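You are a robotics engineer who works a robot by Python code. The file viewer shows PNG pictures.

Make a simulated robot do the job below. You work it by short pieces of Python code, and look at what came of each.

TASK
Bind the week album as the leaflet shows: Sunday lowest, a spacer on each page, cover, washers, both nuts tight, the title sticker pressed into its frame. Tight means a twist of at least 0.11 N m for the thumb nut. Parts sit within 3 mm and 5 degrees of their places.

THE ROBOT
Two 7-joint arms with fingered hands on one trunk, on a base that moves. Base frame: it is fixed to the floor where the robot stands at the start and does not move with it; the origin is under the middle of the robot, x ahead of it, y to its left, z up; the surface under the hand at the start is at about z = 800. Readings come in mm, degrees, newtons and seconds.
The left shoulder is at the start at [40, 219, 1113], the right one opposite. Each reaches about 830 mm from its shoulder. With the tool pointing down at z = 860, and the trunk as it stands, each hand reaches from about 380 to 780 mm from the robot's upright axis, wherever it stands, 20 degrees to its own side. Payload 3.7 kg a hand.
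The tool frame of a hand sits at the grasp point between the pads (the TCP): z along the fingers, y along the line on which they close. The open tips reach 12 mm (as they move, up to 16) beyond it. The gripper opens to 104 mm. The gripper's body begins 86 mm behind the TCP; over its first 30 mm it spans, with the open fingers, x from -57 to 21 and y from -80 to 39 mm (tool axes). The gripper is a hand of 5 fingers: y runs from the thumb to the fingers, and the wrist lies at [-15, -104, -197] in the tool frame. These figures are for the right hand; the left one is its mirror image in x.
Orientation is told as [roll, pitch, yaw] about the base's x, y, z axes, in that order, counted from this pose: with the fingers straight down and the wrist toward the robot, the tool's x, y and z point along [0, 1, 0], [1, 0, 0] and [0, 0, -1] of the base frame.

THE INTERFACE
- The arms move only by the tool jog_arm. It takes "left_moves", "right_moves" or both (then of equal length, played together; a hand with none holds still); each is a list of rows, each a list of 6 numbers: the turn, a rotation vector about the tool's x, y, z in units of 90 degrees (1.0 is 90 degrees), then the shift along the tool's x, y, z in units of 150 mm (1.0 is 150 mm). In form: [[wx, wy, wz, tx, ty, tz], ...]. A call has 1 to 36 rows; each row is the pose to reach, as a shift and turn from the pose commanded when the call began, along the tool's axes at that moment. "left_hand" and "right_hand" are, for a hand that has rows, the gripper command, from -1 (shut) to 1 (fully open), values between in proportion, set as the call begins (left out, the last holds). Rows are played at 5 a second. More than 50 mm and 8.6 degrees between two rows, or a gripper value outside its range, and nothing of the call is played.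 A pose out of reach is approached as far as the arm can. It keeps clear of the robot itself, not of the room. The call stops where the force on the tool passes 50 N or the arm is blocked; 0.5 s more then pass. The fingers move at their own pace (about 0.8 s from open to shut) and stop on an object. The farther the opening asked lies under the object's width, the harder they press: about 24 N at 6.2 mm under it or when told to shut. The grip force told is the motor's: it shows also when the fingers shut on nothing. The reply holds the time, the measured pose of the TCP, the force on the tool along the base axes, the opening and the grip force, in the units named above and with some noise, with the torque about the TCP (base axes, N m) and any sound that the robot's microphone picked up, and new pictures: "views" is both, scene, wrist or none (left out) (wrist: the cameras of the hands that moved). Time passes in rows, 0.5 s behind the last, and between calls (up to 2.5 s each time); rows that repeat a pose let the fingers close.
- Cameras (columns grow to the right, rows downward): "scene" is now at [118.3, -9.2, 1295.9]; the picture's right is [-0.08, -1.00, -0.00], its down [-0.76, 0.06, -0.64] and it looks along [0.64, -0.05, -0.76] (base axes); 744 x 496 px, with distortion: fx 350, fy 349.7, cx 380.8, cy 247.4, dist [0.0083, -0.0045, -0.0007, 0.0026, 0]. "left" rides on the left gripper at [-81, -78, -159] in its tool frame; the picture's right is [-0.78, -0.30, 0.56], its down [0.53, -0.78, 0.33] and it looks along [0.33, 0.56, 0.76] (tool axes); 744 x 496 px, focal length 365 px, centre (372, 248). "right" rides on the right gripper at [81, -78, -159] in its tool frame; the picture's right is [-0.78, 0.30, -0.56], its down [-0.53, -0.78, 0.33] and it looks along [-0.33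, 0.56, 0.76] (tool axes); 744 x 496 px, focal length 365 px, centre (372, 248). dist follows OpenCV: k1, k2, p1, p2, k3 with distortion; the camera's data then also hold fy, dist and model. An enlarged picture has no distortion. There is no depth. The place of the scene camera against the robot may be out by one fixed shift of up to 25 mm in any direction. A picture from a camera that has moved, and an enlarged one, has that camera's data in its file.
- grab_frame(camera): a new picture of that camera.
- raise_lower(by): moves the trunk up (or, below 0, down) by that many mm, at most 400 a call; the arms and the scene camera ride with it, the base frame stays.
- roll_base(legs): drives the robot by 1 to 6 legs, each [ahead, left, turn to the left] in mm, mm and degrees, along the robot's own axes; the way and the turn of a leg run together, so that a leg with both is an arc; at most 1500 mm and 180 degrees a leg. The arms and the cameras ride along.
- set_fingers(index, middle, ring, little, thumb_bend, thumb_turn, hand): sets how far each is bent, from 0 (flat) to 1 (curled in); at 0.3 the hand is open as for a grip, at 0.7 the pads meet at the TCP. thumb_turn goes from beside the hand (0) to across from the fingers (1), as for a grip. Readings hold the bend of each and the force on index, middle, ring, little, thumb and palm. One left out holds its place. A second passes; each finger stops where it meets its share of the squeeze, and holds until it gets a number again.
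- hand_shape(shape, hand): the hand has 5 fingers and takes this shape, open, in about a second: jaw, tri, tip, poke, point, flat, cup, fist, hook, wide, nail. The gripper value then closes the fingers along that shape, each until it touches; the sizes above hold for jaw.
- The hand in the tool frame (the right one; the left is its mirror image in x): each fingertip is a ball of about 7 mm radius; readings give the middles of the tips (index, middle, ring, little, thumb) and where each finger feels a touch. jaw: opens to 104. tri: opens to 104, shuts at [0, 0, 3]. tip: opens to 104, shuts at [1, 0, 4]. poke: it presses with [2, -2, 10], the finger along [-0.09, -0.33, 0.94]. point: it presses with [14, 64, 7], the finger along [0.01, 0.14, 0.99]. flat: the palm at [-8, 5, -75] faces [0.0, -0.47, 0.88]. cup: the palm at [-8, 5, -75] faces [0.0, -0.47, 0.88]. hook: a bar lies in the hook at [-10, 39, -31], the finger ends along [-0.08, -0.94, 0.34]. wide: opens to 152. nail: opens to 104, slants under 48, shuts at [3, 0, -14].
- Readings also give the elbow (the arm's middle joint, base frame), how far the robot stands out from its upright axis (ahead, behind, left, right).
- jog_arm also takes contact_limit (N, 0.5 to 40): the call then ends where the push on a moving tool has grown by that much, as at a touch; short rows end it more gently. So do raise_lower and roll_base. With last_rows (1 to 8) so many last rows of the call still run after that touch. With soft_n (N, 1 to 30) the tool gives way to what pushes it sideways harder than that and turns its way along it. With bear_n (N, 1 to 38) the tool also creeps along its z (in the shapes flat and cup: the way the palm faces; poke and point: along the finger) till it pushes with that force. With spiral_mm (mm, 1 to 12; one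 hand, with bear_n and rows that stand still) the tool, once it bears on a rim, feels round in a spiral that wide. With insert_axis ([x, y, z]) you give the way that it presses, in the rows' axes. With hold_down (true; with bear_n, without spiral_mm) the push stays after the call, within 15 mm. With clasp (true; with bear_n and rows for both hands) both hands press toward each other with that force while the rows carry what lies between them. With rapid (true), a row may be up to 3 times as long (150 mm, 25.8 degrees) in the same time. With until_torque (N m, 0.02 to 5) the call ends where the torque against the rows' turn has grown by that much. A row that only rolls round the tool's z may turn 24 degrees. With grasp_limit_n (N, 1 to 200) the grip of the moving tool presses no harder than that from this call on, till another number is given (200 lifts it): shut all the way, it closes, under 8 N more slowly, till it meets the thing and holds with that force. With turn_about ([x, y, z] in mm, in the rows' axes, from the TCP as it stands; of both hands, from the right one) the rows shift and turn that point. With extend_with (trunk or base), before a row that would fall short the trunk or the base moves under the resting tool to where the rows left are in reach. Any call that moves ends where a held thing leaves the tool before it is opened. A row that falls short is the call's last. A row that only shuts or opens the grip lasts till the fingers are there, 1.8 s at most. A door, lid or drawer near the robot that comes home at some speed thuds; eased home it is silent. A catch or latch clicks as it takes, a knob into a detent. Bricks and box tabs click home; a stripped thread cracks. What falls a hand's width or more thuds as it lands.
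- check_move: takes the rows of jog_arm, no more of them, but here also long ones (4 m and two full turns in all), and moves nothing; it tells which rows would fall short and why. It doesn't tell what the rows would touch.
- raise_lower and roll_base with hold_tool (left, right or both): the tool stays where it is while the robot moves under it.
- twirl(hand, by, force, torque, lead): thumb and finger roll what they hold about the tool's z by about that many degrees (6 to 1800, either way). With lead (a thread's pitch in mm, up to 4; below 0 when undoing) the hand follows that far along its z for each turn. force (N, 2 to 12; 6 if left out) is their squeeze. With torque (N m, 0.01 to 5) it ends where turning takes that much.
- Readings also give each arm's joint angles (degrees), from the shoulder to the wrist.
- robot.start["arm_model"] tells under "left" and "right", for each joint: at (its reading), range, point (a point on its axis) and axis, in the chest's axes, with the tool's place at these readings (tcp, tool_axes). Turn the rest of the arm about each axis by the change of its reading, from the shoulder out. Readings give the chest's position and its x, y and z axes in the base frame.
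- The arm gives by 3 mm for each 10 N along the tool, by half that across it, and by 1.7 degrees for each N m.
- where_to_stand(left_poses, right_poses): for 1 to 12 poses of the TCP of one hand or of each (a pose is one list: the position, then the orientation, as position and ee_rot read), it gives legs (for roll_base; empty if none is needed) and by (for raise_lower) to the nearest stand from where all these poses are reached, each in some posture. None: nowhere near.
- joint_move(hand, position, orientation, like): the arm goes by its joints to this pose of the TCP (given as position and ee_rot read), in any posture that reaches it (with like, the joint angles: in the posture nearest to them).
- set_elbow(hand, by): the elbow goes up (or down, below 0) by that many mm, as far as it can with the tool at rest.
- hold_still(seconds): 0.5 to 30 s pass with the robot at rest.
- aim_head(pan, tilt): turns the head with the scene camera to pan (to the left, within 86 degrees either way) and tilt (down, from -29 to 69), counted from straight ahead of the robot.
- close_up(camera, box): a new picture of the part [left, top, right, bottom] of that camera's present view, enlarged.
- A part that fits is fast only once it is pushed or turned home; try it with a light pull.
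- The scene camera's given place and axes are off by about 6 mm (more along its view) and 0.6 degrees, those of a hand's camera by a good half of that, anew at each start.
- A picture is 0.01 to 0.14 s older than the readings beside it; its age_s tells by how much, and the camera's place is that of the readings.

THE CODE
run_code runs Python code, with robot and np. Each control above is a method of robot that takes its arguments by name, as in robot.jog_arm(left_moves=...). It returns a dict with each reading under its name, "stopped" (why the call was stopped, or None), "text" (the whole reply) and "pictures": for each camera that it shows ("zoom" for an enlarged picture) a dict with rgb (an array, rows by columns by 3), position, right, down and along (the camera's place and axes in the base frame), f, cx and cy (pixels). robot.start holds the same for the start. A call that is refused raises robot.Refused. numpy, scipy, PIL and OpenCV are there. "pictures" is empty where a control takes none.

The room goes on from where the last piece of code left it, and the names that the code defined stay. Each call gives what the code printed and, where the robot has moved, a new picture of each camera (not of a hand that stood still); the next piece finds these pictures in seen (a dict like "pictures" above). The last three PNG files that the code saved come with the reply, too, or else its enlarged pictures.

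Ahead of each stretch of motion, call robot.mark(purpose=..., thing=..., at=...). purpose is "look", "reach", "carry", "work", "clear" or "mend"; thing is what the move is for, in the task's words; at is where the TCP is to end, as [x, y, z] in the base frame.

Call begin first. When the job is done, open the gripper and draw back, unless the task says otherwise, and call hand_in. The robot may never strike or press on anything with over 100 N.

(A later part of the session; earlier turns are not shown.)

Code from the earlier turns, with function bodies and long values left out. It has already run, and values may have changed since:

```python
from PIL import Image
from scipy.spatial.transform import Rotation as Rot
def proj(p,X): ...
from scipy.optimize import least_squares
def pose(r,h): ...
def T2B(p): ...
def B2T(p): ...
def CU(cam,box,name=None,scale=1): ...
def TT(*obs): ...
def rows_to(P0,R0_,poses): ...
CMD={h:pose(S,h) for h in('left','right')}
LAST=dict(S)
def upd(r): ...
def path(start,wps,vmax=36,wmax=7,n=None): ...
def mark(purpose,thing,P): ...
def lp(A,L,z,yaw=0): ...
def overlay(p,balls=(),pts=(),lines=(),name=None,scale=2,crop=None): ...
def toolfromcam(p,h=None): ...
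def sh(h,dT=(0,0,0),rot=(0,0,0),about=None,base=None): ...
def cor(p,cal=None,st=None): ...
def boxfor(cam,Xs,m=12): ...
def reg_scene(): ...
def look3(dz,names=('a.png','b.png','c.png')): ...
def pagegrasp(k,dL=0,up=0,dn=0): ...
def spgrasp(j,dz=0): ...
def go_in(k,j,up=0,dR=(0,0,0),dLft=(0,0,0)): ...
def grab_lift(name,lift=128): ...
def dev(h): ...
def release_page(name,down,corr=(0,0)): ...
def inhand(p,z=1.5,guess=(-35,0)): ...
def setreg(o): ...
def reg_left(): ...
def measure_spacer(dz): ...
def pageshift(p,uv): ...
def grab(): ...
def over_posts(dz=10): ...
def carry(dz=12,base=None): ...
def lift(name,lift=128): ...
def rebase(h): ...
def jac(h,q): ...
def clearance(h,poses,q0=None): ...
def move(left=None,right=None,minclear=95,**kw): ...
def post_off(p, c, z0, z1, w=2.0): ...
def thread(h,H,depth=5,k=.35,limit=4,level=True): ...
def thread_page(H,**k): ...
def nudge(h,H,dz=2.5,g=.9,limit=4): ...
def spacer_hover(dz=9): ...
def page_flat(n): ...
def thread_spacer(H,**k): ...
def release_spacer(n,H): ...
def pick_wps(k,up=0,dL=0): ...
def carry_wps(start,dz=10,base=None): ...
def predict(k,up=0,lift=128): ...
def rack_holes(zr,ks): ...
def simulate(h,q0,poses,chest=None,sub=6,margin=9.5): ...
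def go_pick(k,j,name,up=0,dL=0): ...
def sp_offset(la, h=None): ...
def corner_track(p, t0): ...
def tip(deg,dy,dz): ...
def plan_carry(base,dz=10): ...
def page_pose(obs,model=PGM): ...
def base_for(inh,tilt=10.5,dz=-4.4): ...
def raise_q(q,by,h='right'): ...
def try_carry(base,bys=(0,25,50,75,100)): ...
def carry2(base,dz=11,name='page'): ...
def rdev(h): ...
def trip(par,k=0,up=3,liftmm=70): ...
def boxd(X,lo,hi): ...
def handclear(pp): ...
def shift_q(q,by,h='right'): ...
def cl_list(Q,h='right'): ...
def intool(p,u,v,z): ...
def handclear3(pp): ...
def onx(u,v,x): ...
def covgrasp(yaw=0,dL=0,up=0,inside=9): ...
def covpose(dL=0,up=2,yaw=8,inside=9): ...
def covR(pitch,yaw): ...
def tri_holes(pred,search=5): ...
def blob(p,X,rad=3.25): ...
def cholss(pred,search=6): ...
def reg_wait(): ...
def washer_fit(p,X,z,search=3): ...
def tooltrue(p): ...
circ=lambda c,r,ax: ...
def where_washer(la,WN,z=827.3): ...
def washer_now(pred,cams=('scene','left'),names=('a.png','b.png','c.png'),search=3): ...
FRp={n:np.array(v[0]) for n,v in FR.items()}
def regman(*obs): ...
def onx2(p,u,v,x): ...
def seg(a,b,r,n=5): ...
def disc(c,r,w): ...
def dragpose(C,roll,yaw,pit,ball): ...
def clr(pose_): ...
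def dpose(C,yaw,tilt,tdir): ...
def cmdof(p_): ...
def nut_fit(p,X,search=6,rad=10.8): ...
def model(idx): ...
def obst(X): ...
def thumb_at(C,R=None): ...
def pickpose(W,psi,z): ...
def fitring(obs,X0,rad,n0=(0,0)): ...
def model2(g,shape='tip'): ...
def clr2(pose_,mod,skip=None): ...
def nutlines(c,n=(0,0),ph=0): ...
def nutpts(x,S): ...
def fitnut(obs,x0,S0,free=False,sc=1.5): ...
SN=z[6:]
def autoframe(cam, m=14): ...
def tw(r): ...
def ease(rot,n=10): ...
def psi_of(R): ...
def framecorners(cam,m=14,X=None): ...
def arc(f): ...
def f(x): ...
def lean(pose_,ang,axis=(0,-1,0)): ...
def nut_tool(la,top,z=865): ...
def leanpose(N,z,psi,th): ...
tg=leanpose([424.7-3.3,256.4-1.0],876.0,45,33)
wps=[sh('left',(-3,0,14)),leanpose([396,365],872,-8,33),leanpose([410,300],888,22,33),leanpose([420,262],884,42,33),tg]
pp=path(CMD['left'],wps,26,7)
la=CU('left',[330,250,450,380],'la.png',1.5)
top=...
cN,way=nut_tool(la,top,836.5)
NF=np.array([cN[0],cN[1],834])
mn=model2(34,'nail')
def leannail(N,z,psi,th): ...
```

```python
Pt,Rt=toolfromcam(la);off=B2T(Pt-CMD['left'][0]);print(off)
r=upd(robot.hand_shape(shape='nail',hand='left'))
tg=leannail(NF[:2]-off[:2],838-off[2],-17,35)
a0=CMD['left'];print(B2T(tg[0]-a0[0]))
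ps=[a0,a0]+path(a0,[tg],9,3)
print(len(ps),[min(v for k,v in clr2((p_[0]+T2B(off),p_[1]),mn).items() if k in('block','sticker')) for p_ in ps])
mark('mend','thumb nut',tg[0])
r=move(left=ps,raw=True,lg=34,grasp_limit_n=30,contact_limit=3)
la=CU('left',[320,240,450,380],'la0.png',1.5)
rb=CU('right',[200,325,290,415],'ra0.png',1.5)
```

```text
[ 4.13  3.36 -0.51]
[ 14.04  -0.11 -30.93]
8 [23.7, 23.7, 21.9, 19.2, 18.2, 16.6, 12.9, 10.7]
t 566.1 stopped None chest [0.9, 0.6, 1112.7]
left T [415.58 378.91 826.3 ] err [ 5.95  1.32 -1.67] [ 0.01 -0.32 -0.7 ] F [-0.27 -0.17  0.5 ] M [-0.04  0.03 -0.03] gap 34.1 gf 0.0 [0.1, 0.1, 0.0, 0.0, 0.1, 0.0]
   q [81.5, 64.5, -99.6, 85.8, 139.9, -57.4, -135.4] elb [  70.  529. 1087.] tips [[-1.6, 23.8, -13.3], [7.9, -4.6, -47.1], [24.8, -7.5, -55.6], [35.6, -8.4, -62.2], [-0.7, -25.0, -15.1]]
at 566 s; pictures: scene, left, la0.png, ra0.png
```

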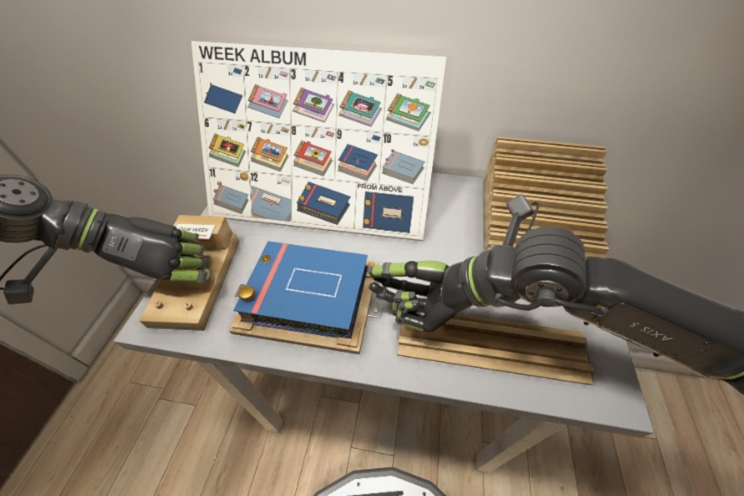

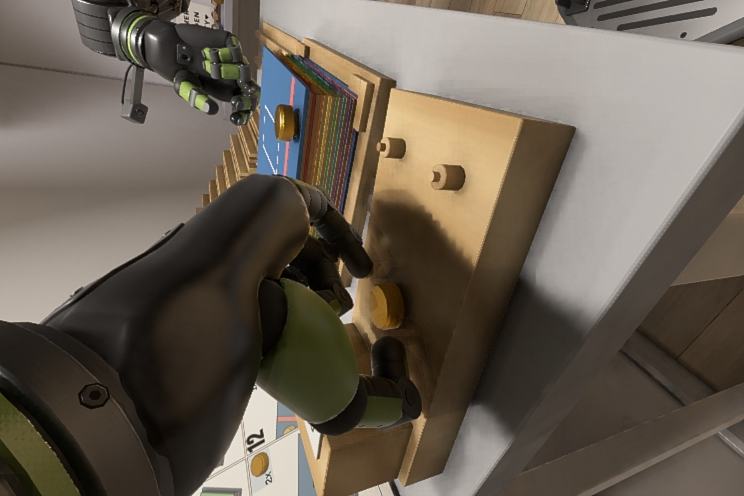

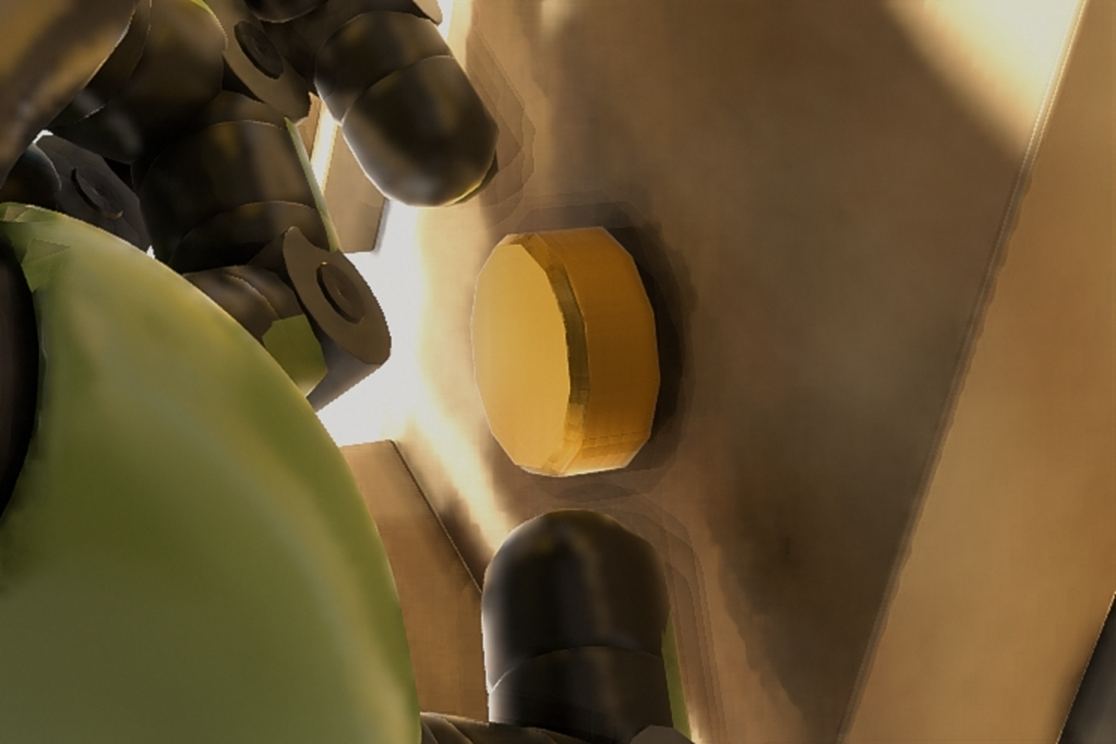

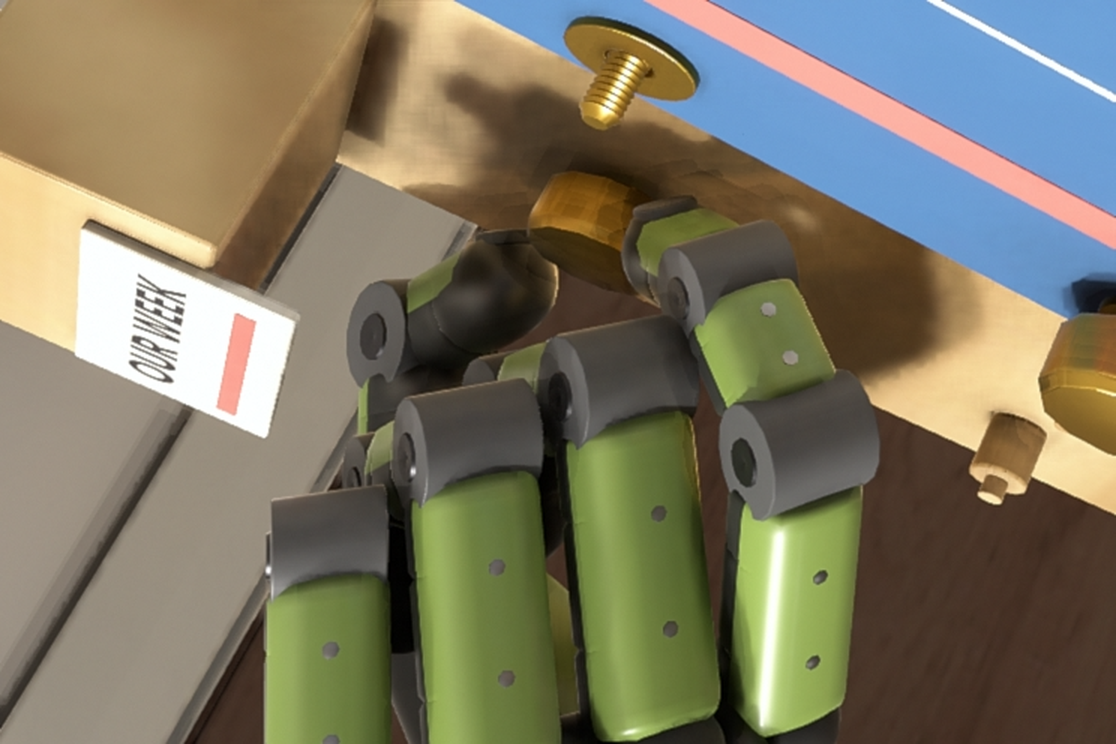

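```python
autoframe('right')
Nt,e=TT((la,521/1.5,355/1.5),(rb,594/1.5,258/1.5));print(Nt,e)
I,e=TT((la,425/1.5,130/1.5),(rb,668/1.5,252/1.5));print(I,e)
Tb,e=TT((la,577/1.5,602/1.5),(rb,508/1.5,283/1.5));print(Tb,e)
Pt,Rt=toolfromcam(la);print('mid',(I+Tb)/2,[Rt.T@(T2B(v)-Pt) for v in(I,Tb)])
ft=np.array(LAST['left_fingertips']);print('mid by reading',B2T(Pt+Rt@(ft[0]+ft[4])/2))
print('way',Nt-[0,0,4]-(I+Tb)/2)
overlay(rb,balls=[(T2B(I),7),(T2B(Tb),8)],pts=[T2B(Nt)],name='ra0.png',scale=1.5)
```

```text
right reg [-1.1   1.8   1.37  0.02 -0.05 -0.16] [0.3 0.4 0.1 0.4]
[405.17 384.43 836.39] [0.2 0.2]
[398.27 358.93 838.34] [0.58 0.58]
[412.79 406.97 838.74] [0.43 0.43]
mid [405.53 382.95 838.54] [array([ -1.17,  26.31, -14.52]), array([ -1.47, -23.87, -15.21])]
mid by reading [406.57 384.53 838.1 ]
way [-0.36  1.47 -6.15]
at 566 s; pictures: ra0.png
```

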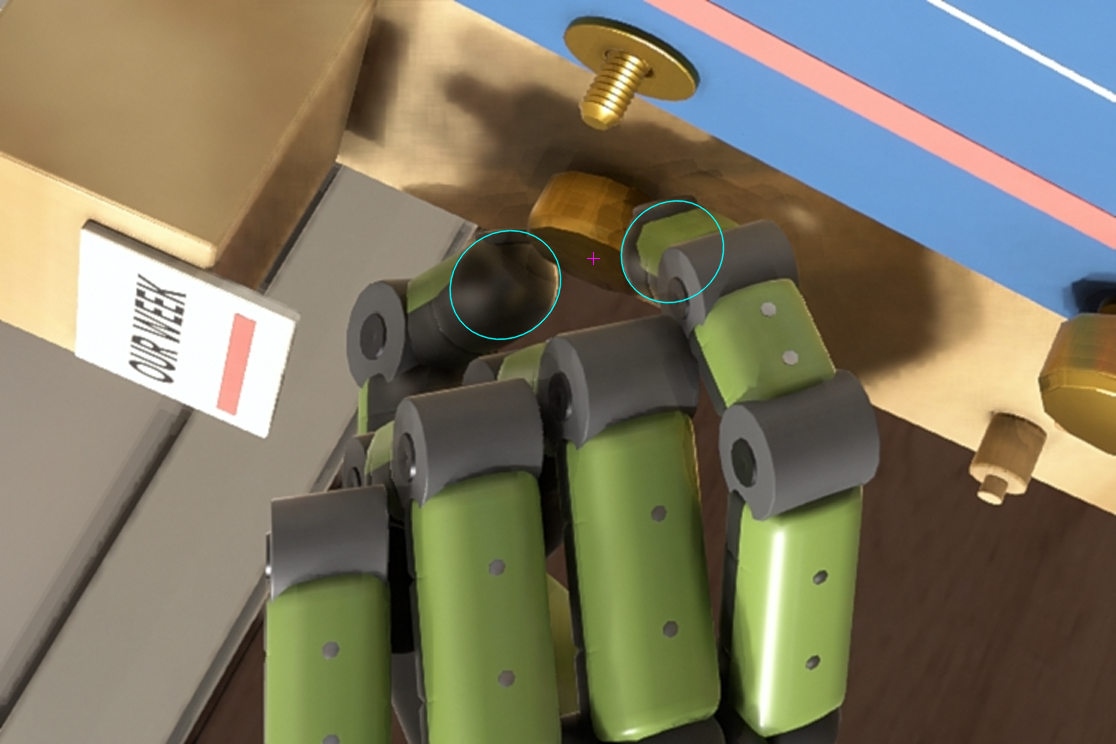

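```python
axv=[float(v) for v in CMD['left'][1].T@np.array([0,0,-1.])]
ps=[sh('left',(-.7,1,-2))]+[sh('left',(-.7,1,-3))]*5
r=move(left=ps,raw=True,bear_n=3,insert_axis=axv)
la=CU('left',[320,240,450,380],'la0.png',1.5)
rb=CU('right',[225,325,290,390],'ra0.png',1.5)
```

```text
t 567.9 stopped None chest [0.4, 0.3, 1112.7]
left T [413.27 377.42 822.7 ] err [0. 0. 0.] [0. 0. 0.] F [-0.8  -0.09  3.4 ] M [-0.04  0.05 -0.04] gap 33.8 gf 0.0 [2.8, 0.0, 0.0, 0.1, 0.5, 0.0]
   q [80.7, 64.5, -99.3, 85.5, 140.0, -57.3, -136.0] elb [  68.  528. 1084.] tips [[-1.6, 23.8, -13.3], [7.9, -4.6, -47.1], [24.8, -7.5, -55.6], [35.6, -8.4, -62.2], [-2.2, -25.6, -15.7]]
  >> left_touch: [[-4.4, 20.0, -6.6], -, -, -, [-8.0, -19.4, -8.3]]
STOP: None
at 568 s; pictures: scene, left, la0.png, ra0.png
```

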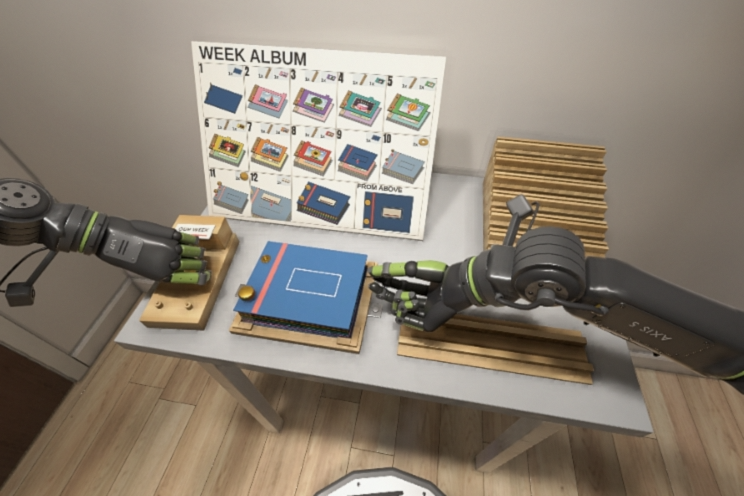

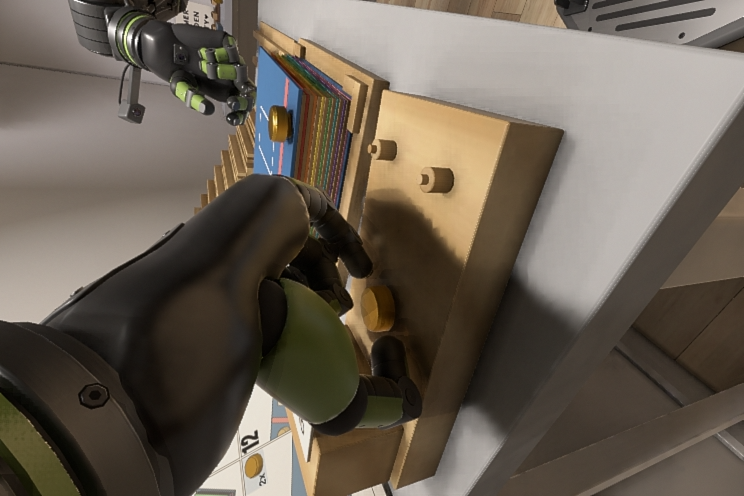

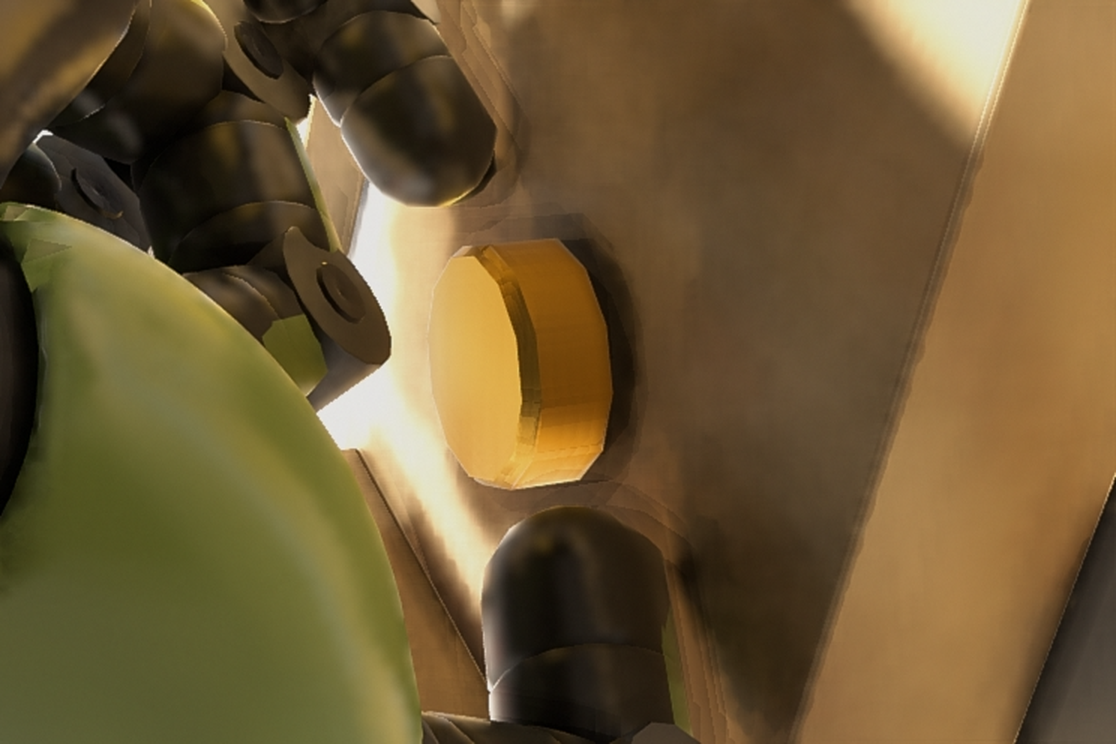

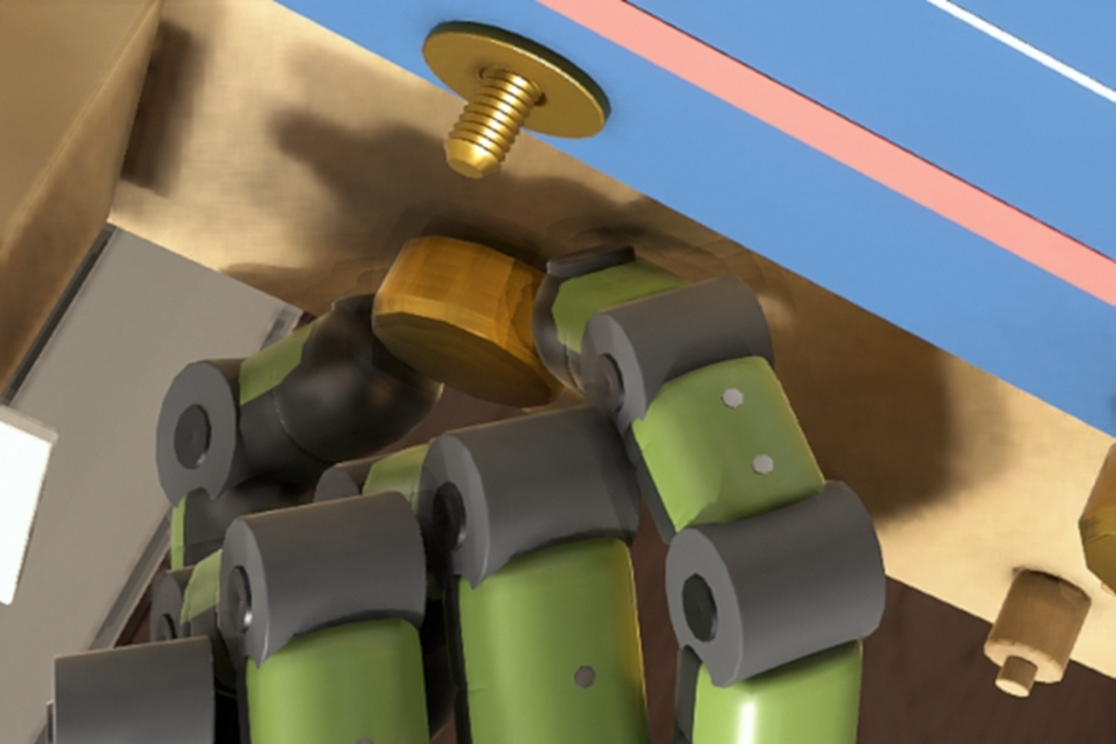

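```python
r=move(left=[sh('left',(0,0,0))]*5,raw=True,lg=0,grasp_limit_n=10,bear_n=3,insert_axis=axv)
la=CU('left',[320,240,450,380],'la0.png',1.5)
rb=CU('right',[225,325,290,390],'ra0.png',1.5)
```

```text
t 569.4 stopped None chest [0.6, 0.2, 1112.7]
left T [414.23 378.99 822.2 ] err [0. 0. 0.] [0. 0. 0.] F [ 1.18 -1.46  3.8 ] M [0.01 0.08 0.  ] gap 18.4 gf 10.1 [12.1, 0.0, 0.1, 0.0, 7.5, 0.1]
   q [80.7, 64.5, -99.3, 85.5, 140.0, -57.3, -135.9] elb [  68.  528. 1084.] tips [[-3.8, 14.5, -14.6], [7.7, -4.2, -51.8], [25.2, -6.9, -58.4], [36.1, -6.6, -64.9], [-2.5, -16.8, -15.7]]
  >> left_touch: [[-4.5, 11.0, -9.7], -, -, -, [-1.4, -10.4, -15.7]]
STOP: None
at 569 s; pictures: scene, left, la0.png, ra0.png
```

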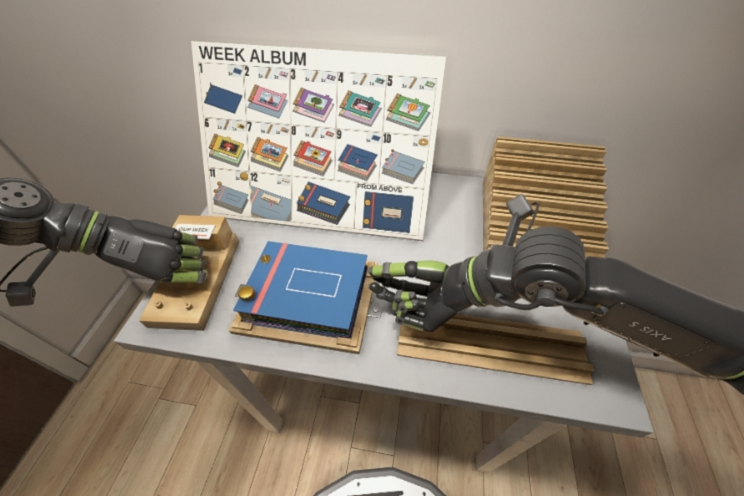

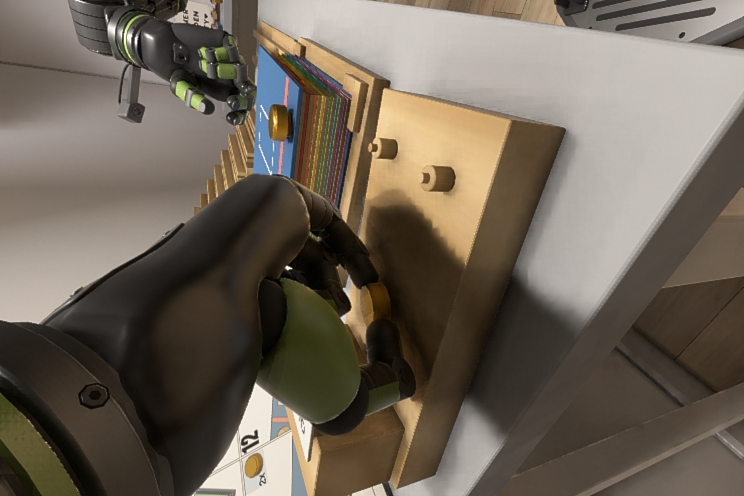

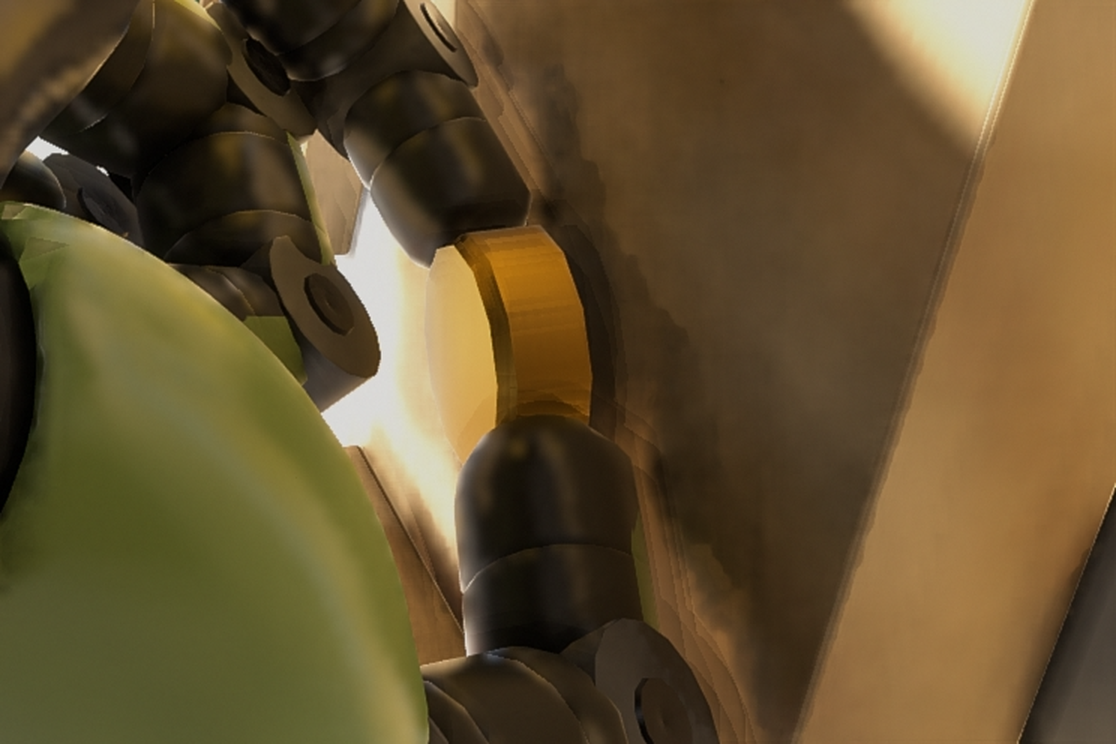

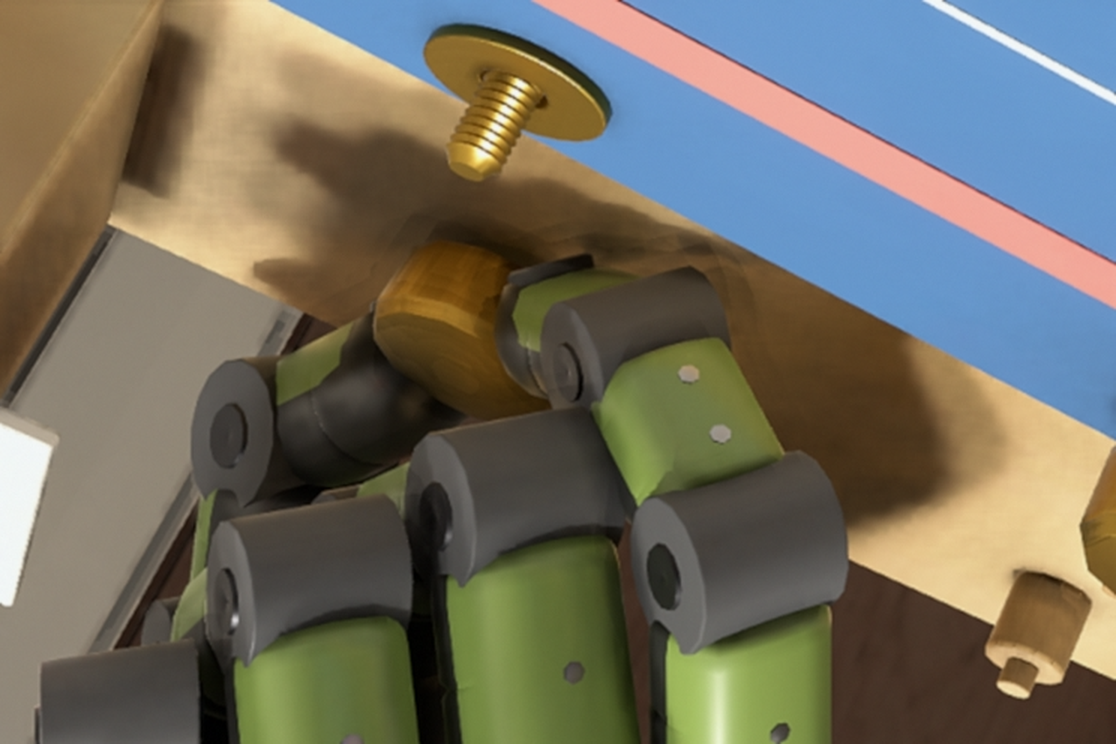

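```python
tg=leannail([424.7-3.3,256.4-1.0],877.0,45,35)
pre=[sh('left',x) for x in ((0,0,2),(-1,0,6),(-3,0,13))]
wps=[leannail([392,368],868,-10,35),leannail([408,300],890,22,35),leannail([420,262],886,42,35),tg]
pp=pre+path(pre[-1],wps,26,7)
print(len(pp),[min(v for k,v in clr2((p_[0]+T2B([4,2,-1]),p_[1]),model2(22,'nail')).items() if k in('block','sticker')) for p_ in pp])
print(robot.check_move(left_moves=rows_to(*CMD['left'],pp))['text'])
mark('carry','thumb nut',leannail([424.7,256.4],867,45,35)[0])
r=move(left=pp,raw=True)
p=reg_scene()
la=CU('left',[320,240,450,380],'la.png',1.5)
sa=CU('scene',boxfor('scene',[T2B([410,285,850]),T2B([445,230,885])],8),'a.png',1.5)
rb=CU('right',[222,315,277,370],'ra.png',1.5)
```

```text
14 [8.8, 11.3, 16.4, 16.6, 22.3, 27.0, 27.9, 32.3, 38.3, 44.4, 51.9, 61.3, 69.2, 72.5]
every row is in reach
left fingertips at the last pose, as now bent (base frame): [[479.0, 137.0, 875.0], [459.0, 147.0, 911.0], [466.0, 154.0, 928.0], [470.0, 158.0, 939.0], [462.0, 164.0, 876.0]]
t 573.1 stopped None chest [2.5, 0.3, 1110.9]
left T [430.03 265.19 867.  ] err [1.51 2.68 0.53] [-0.28 -0.56 -0.4 ] F [-0.32  0.03 -0.7 ] M [-0.01 -0.02 -0.01] gap 16.3 gf 4.6 [4.7, 0.0, 0.0, 0.1, 4.7, 0.0]
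   q [86.7, 54.2, -102.7, 127.1, 31.1, -54.3, 23.4] elb [ 126.  509. 1096.] tips [[-3.1, 14.6, -13.2], [8.1, -3.3, -55.7], [25.1, -5.8, -62.9], [37.4, -6.3, -69.4], [-3.6, -17.1, -14.6]]
  >> left_touch: [[-2.1, 10.2, -13.3], -, -, -, [-1.3, -12.1, -15.1]]
scene reg [ 0.05  0.    0.01  0.    0.01 -0.  ] {'c1': 0.9, 'c2': 0.2}
at 573 s; pictures: scene, left, la.png, a.png, ra.png
```

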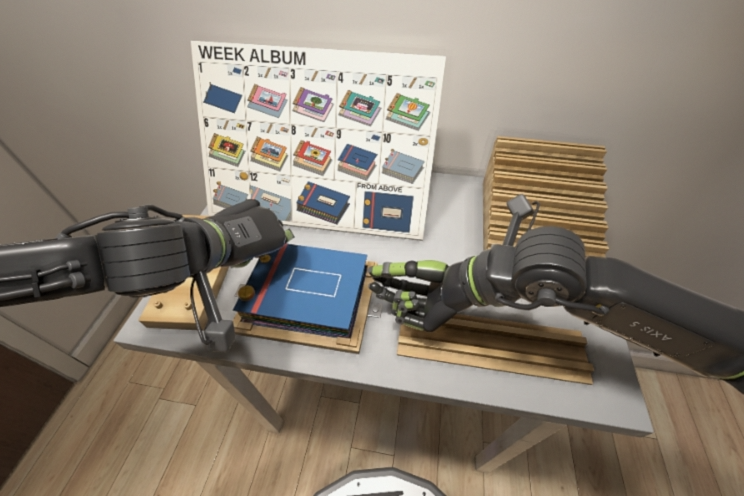

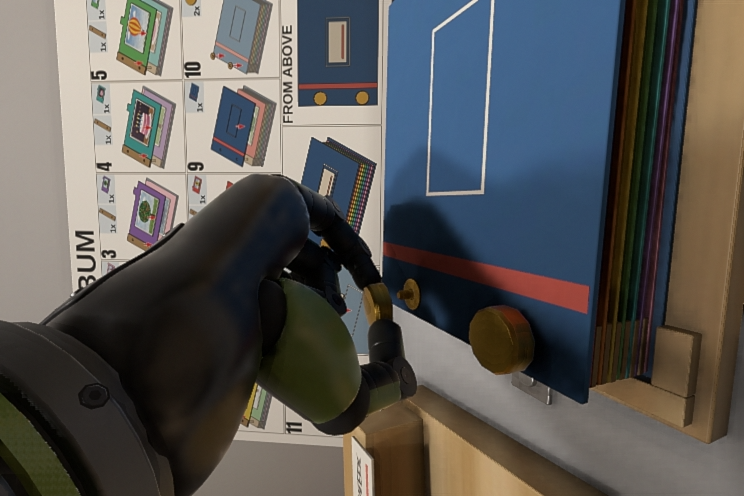

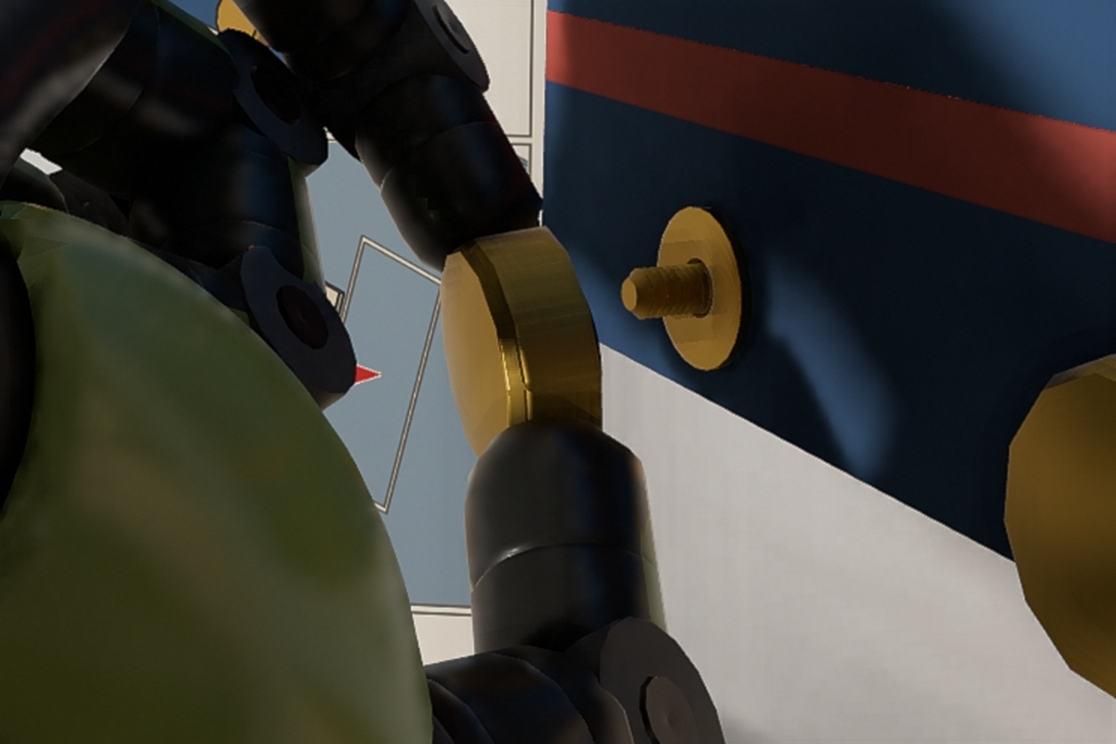

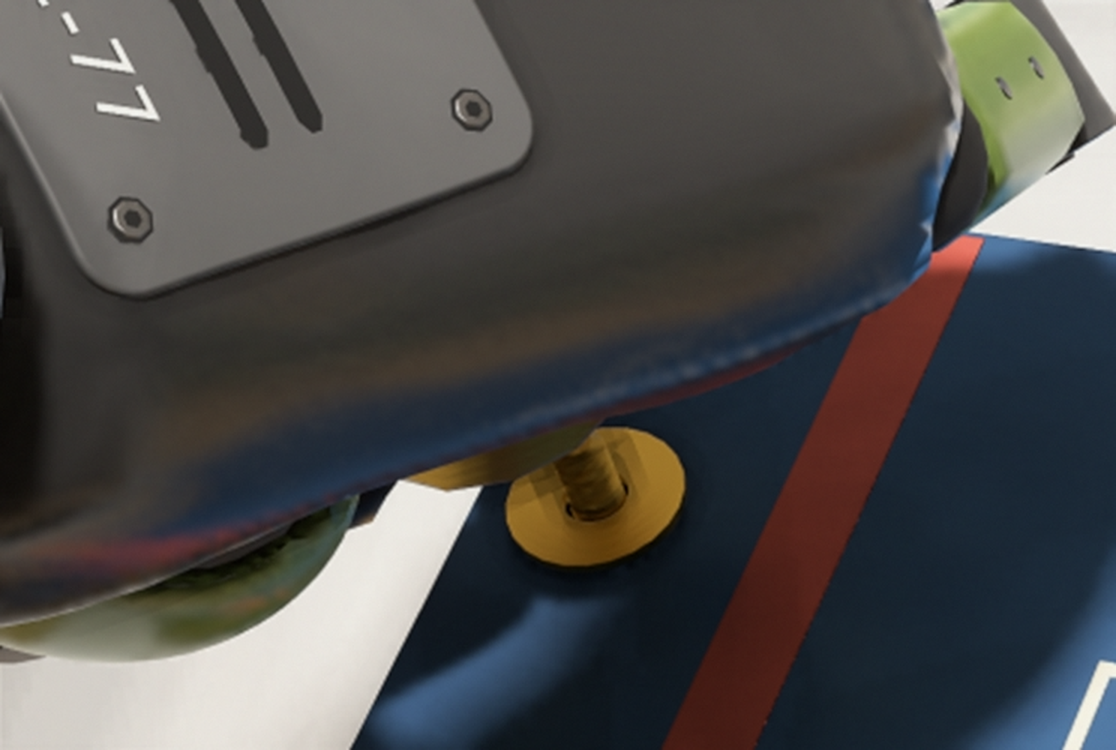

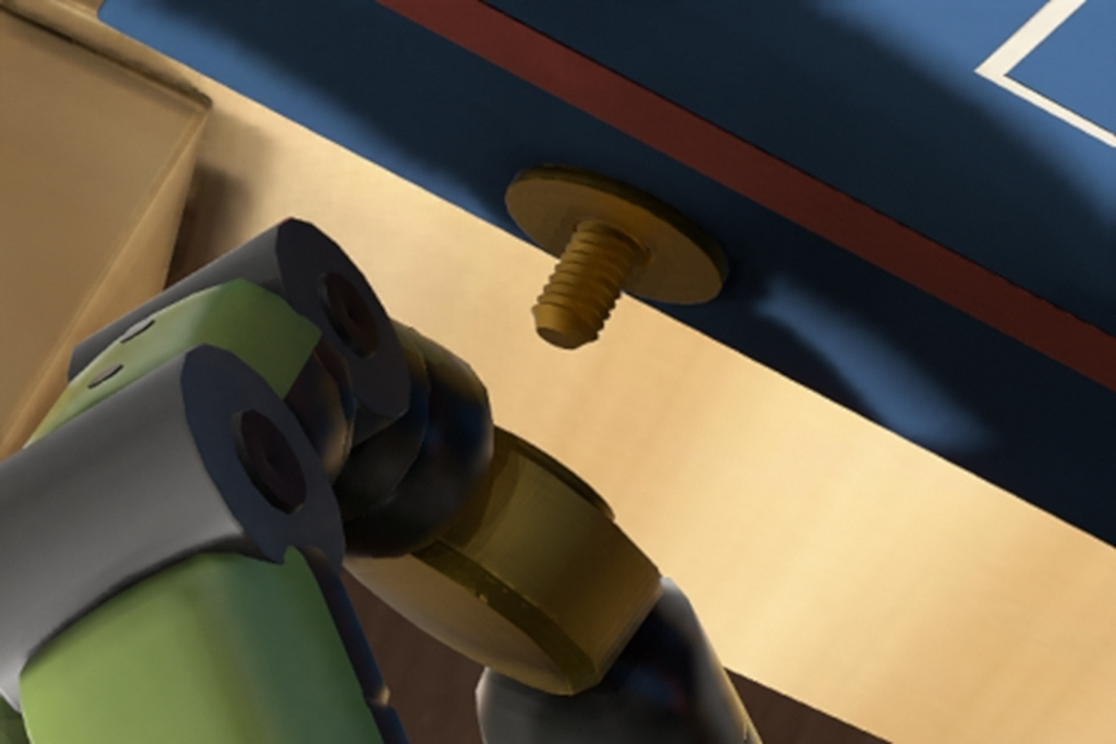

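```python
def bright(p,name,sc=1.5,g=.55):
    im=(255*(p['rgb']/255.)**g).astype(np.uint8);Image.fromarray(im).resize((int(744*sc),int(im.shape[0]*sc)),Image.LANCZOS).save(name)
la=CU('left',[352,274,424,334]);bright(la,'la.png')
rb=CU('right',[228,333,270,370]);bright(rb,'ra.png')
lb=CU('left',[400,20,520,210]);bright(lb,'lb.png',g=.8)
autoframe('right')
```

```text
right reg [ 1.58  4.18 -6.9   0.81 -0.22  0.43] [4.8 5.1 6.9 7. ]
at 573 s; pictures: la.png, ra.png, lb.png
```

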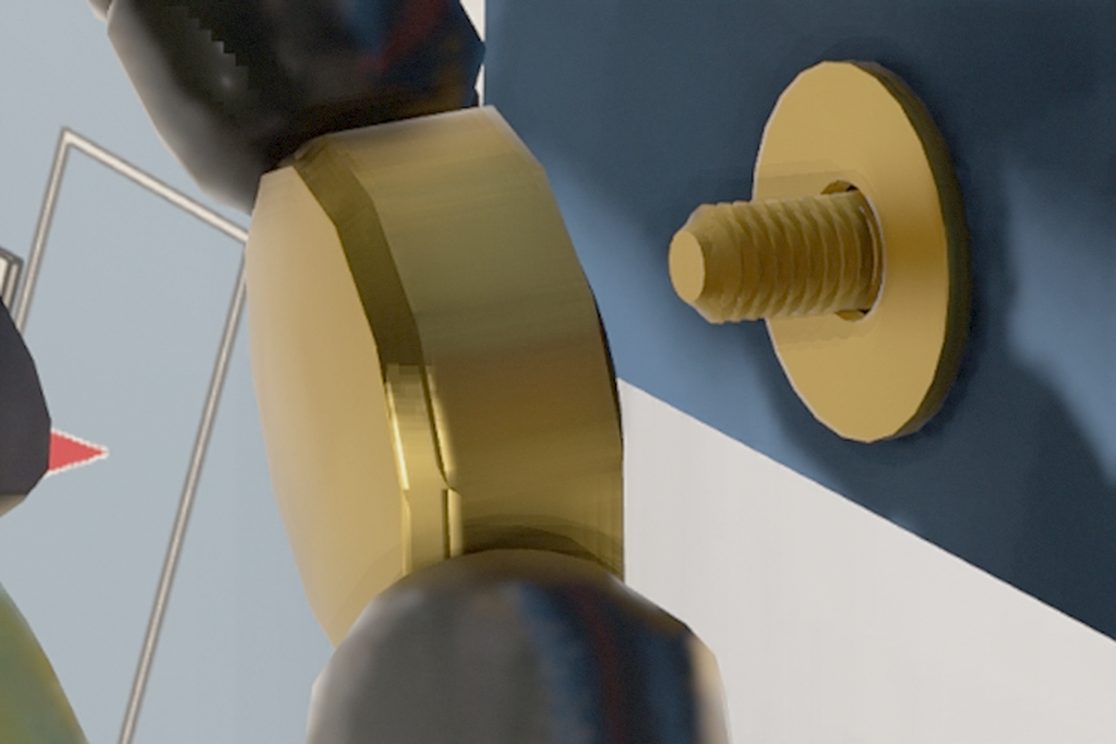

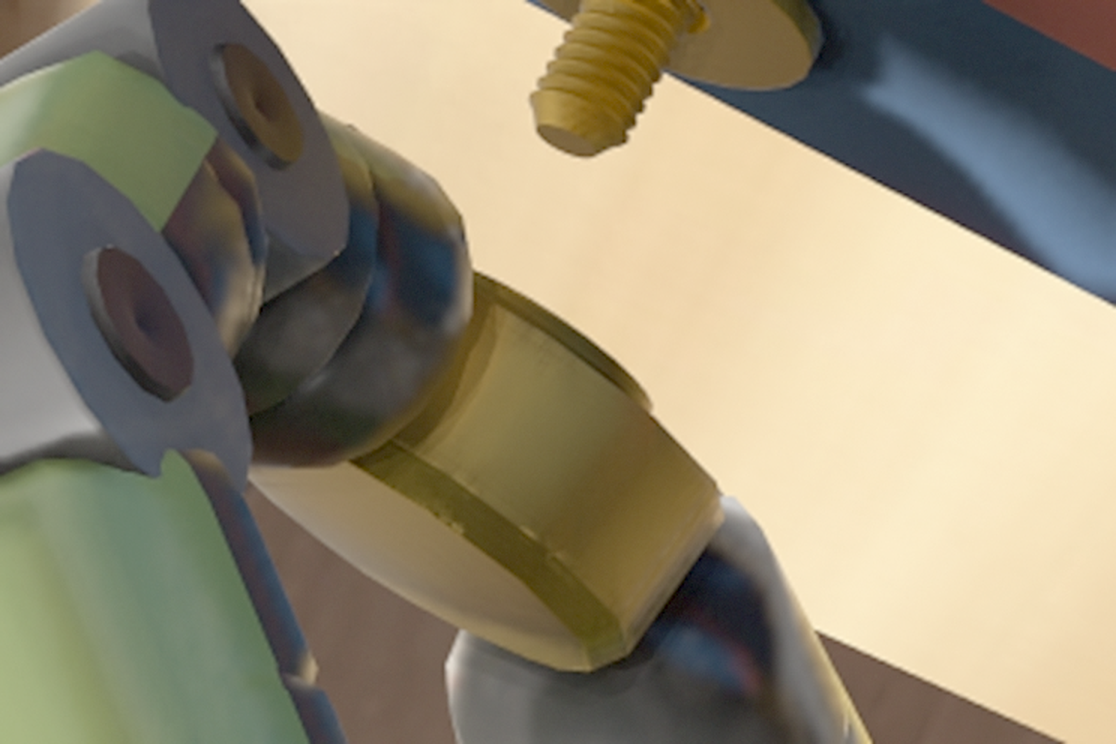

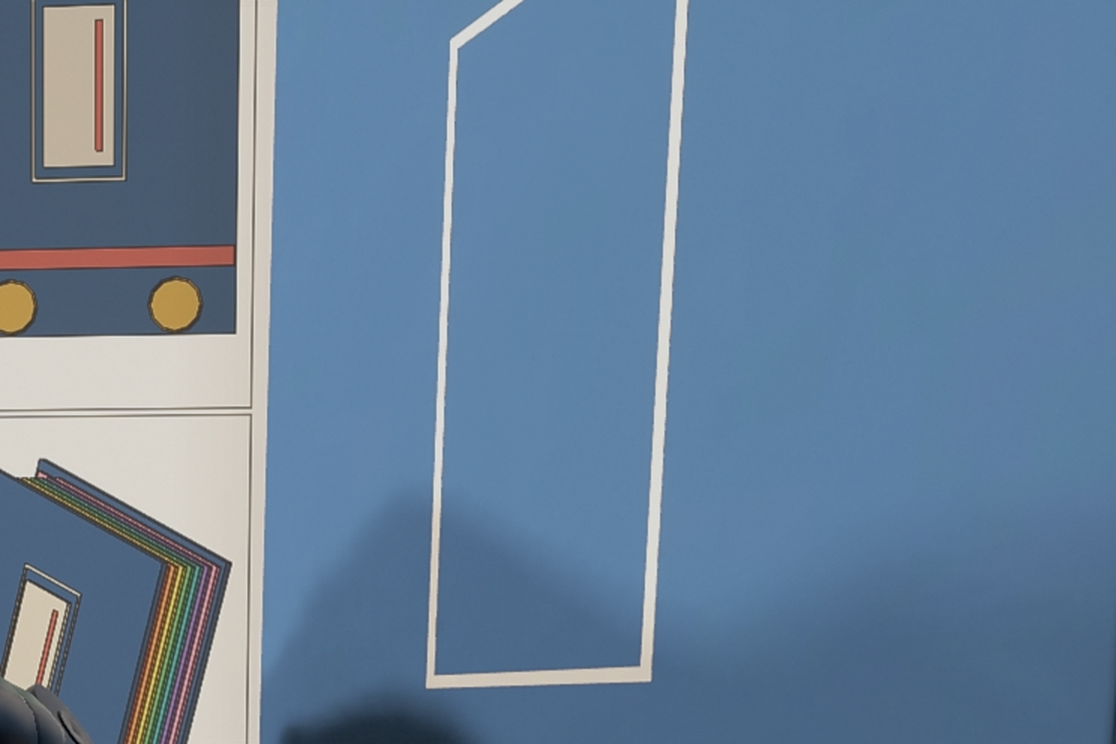

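```python
rc=CU('right',[255,255,365,345]);bright(rc,'rc.png',g=.8)
regman((la,'PF',686/1.5,266/1.5),(lb,'fTL',426/1.5,689/1.5),(lb,'fBL',652/1.5,681/1.5),(lb,'fTR',450/1.5,38/1.5))
```

```text
left reg [-0.3   0.21  0.83  0.12  0.01 -0.12] [0.1 0.9 0.5 0.2]
at 573 s; pictures: rc.png
```

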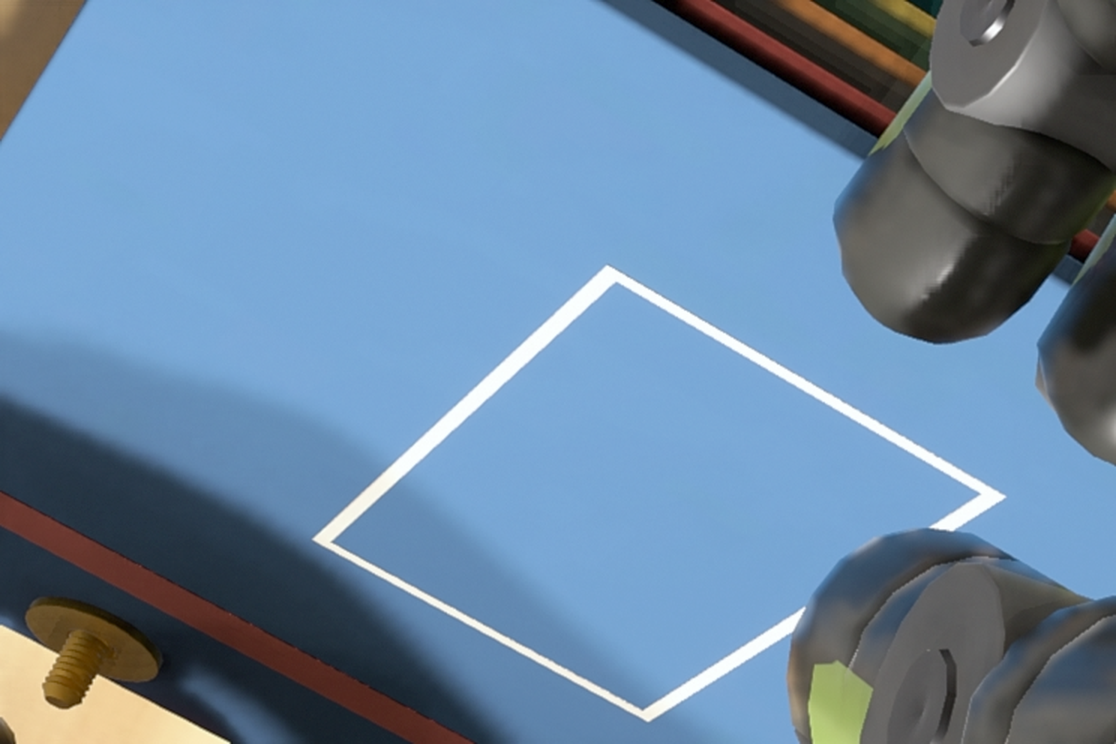

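```python
regman((rb,'PF',568/1.5,141/1.5),(rc,'fTL',312/1.5,540/1.5),(rc,'fTR',607/1.5,265/1.5),(rc,'fBR',1007/1.5,497/1.5),(rc,'fBL',648/1.5,722/1.5))
def fitnut2(obs,x0,sc=1.5,n0=(0,0)):
    def f(x):
        Rg=nutpts(x,SN);out=[]
        for p_,rings in obs:
            q=cor(p_);ppm=q['f']/np.linalg.norm(T2B(x[:3])-q['position'])
            for k,uvs in enumerate(rings):
                if not len(uvs): continue
                U=proj(q,Rg[k]);V=np.roll(U,-1,0)-U
                for uv in np.array(uvs)/sc:
                    t=np.clip(((uv-U)*V).sum(1)/(V*V).sum(1),0,1);D=uv-U-t[:,None]*V;d=np.linalg.norm(D,axis=1);j=d.argmin()
                    out.append(d[j]*np.sign(np.cross(V[j],D[j]))/ppm)
        return np.array(out)
    best=None
    for ph in (0,8,15,22):
        s=least_squares(f,np.r_[x0,n0,ph],loss='soft_l1',f_scale=.15)
        if best is None or s.cost<best.cost: best=s
    x=best.x;n=np.r_[x[3:5],1];n/=np.linalg.norm(n)
    print('nut',x.round(2),'tilt deg',np.degrees(np.arctan(x[3:5])).round(1),'bottom',x[:3]-10.5*n,'rms',np.sqrt((best.fun**2).mean()).round(2));return x,n
ol=(la,[[(291,167),(334,226),(375,345),(400,470),(404,560),(261,178),(246,260),(256,390),(291,545),(328,640)],[(326,137),(370,195),(415,320),(448,480),(453,545)],[(493,107),(541,165),(590,290),(615,400),(623,560)]])
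or_=(rb,[[(355,462),(440,517),(520,580),(580,645),(250,478),(320,540),(420,605),(510,652)],[(395,442),(470,490),(548,548),(612,615)],[(495,300),(580,360),(650,412),(718,487)]])
x,n=fitnut2([ol,or_],[423,259,879],n0=(.15,0))
for p_,nm in((rb,'ra.png'),(la,'la.png')):
    overlay(p_,lines=[list(g)+[g[0]] for g in nutpts(x,SN)]+[[T2B(FRp['PF']-[0,0,8]),T2B(FRp['PF']+[0,0,20])]],name=nm,scale=1.5)
```

```text
right reg [-0.75  0.82  0.28  0.02 -0.13 -0.17] [0.4 0.6 0.5 0.7 1. ]
nut [422.56 260.86 880.08   0.14   0.12   2.88] tilt deg [7.7 6.6] bottom [421.16 259.66 869.74] rms 0.08
at 573 s; pictures: ra.png, la.png
```

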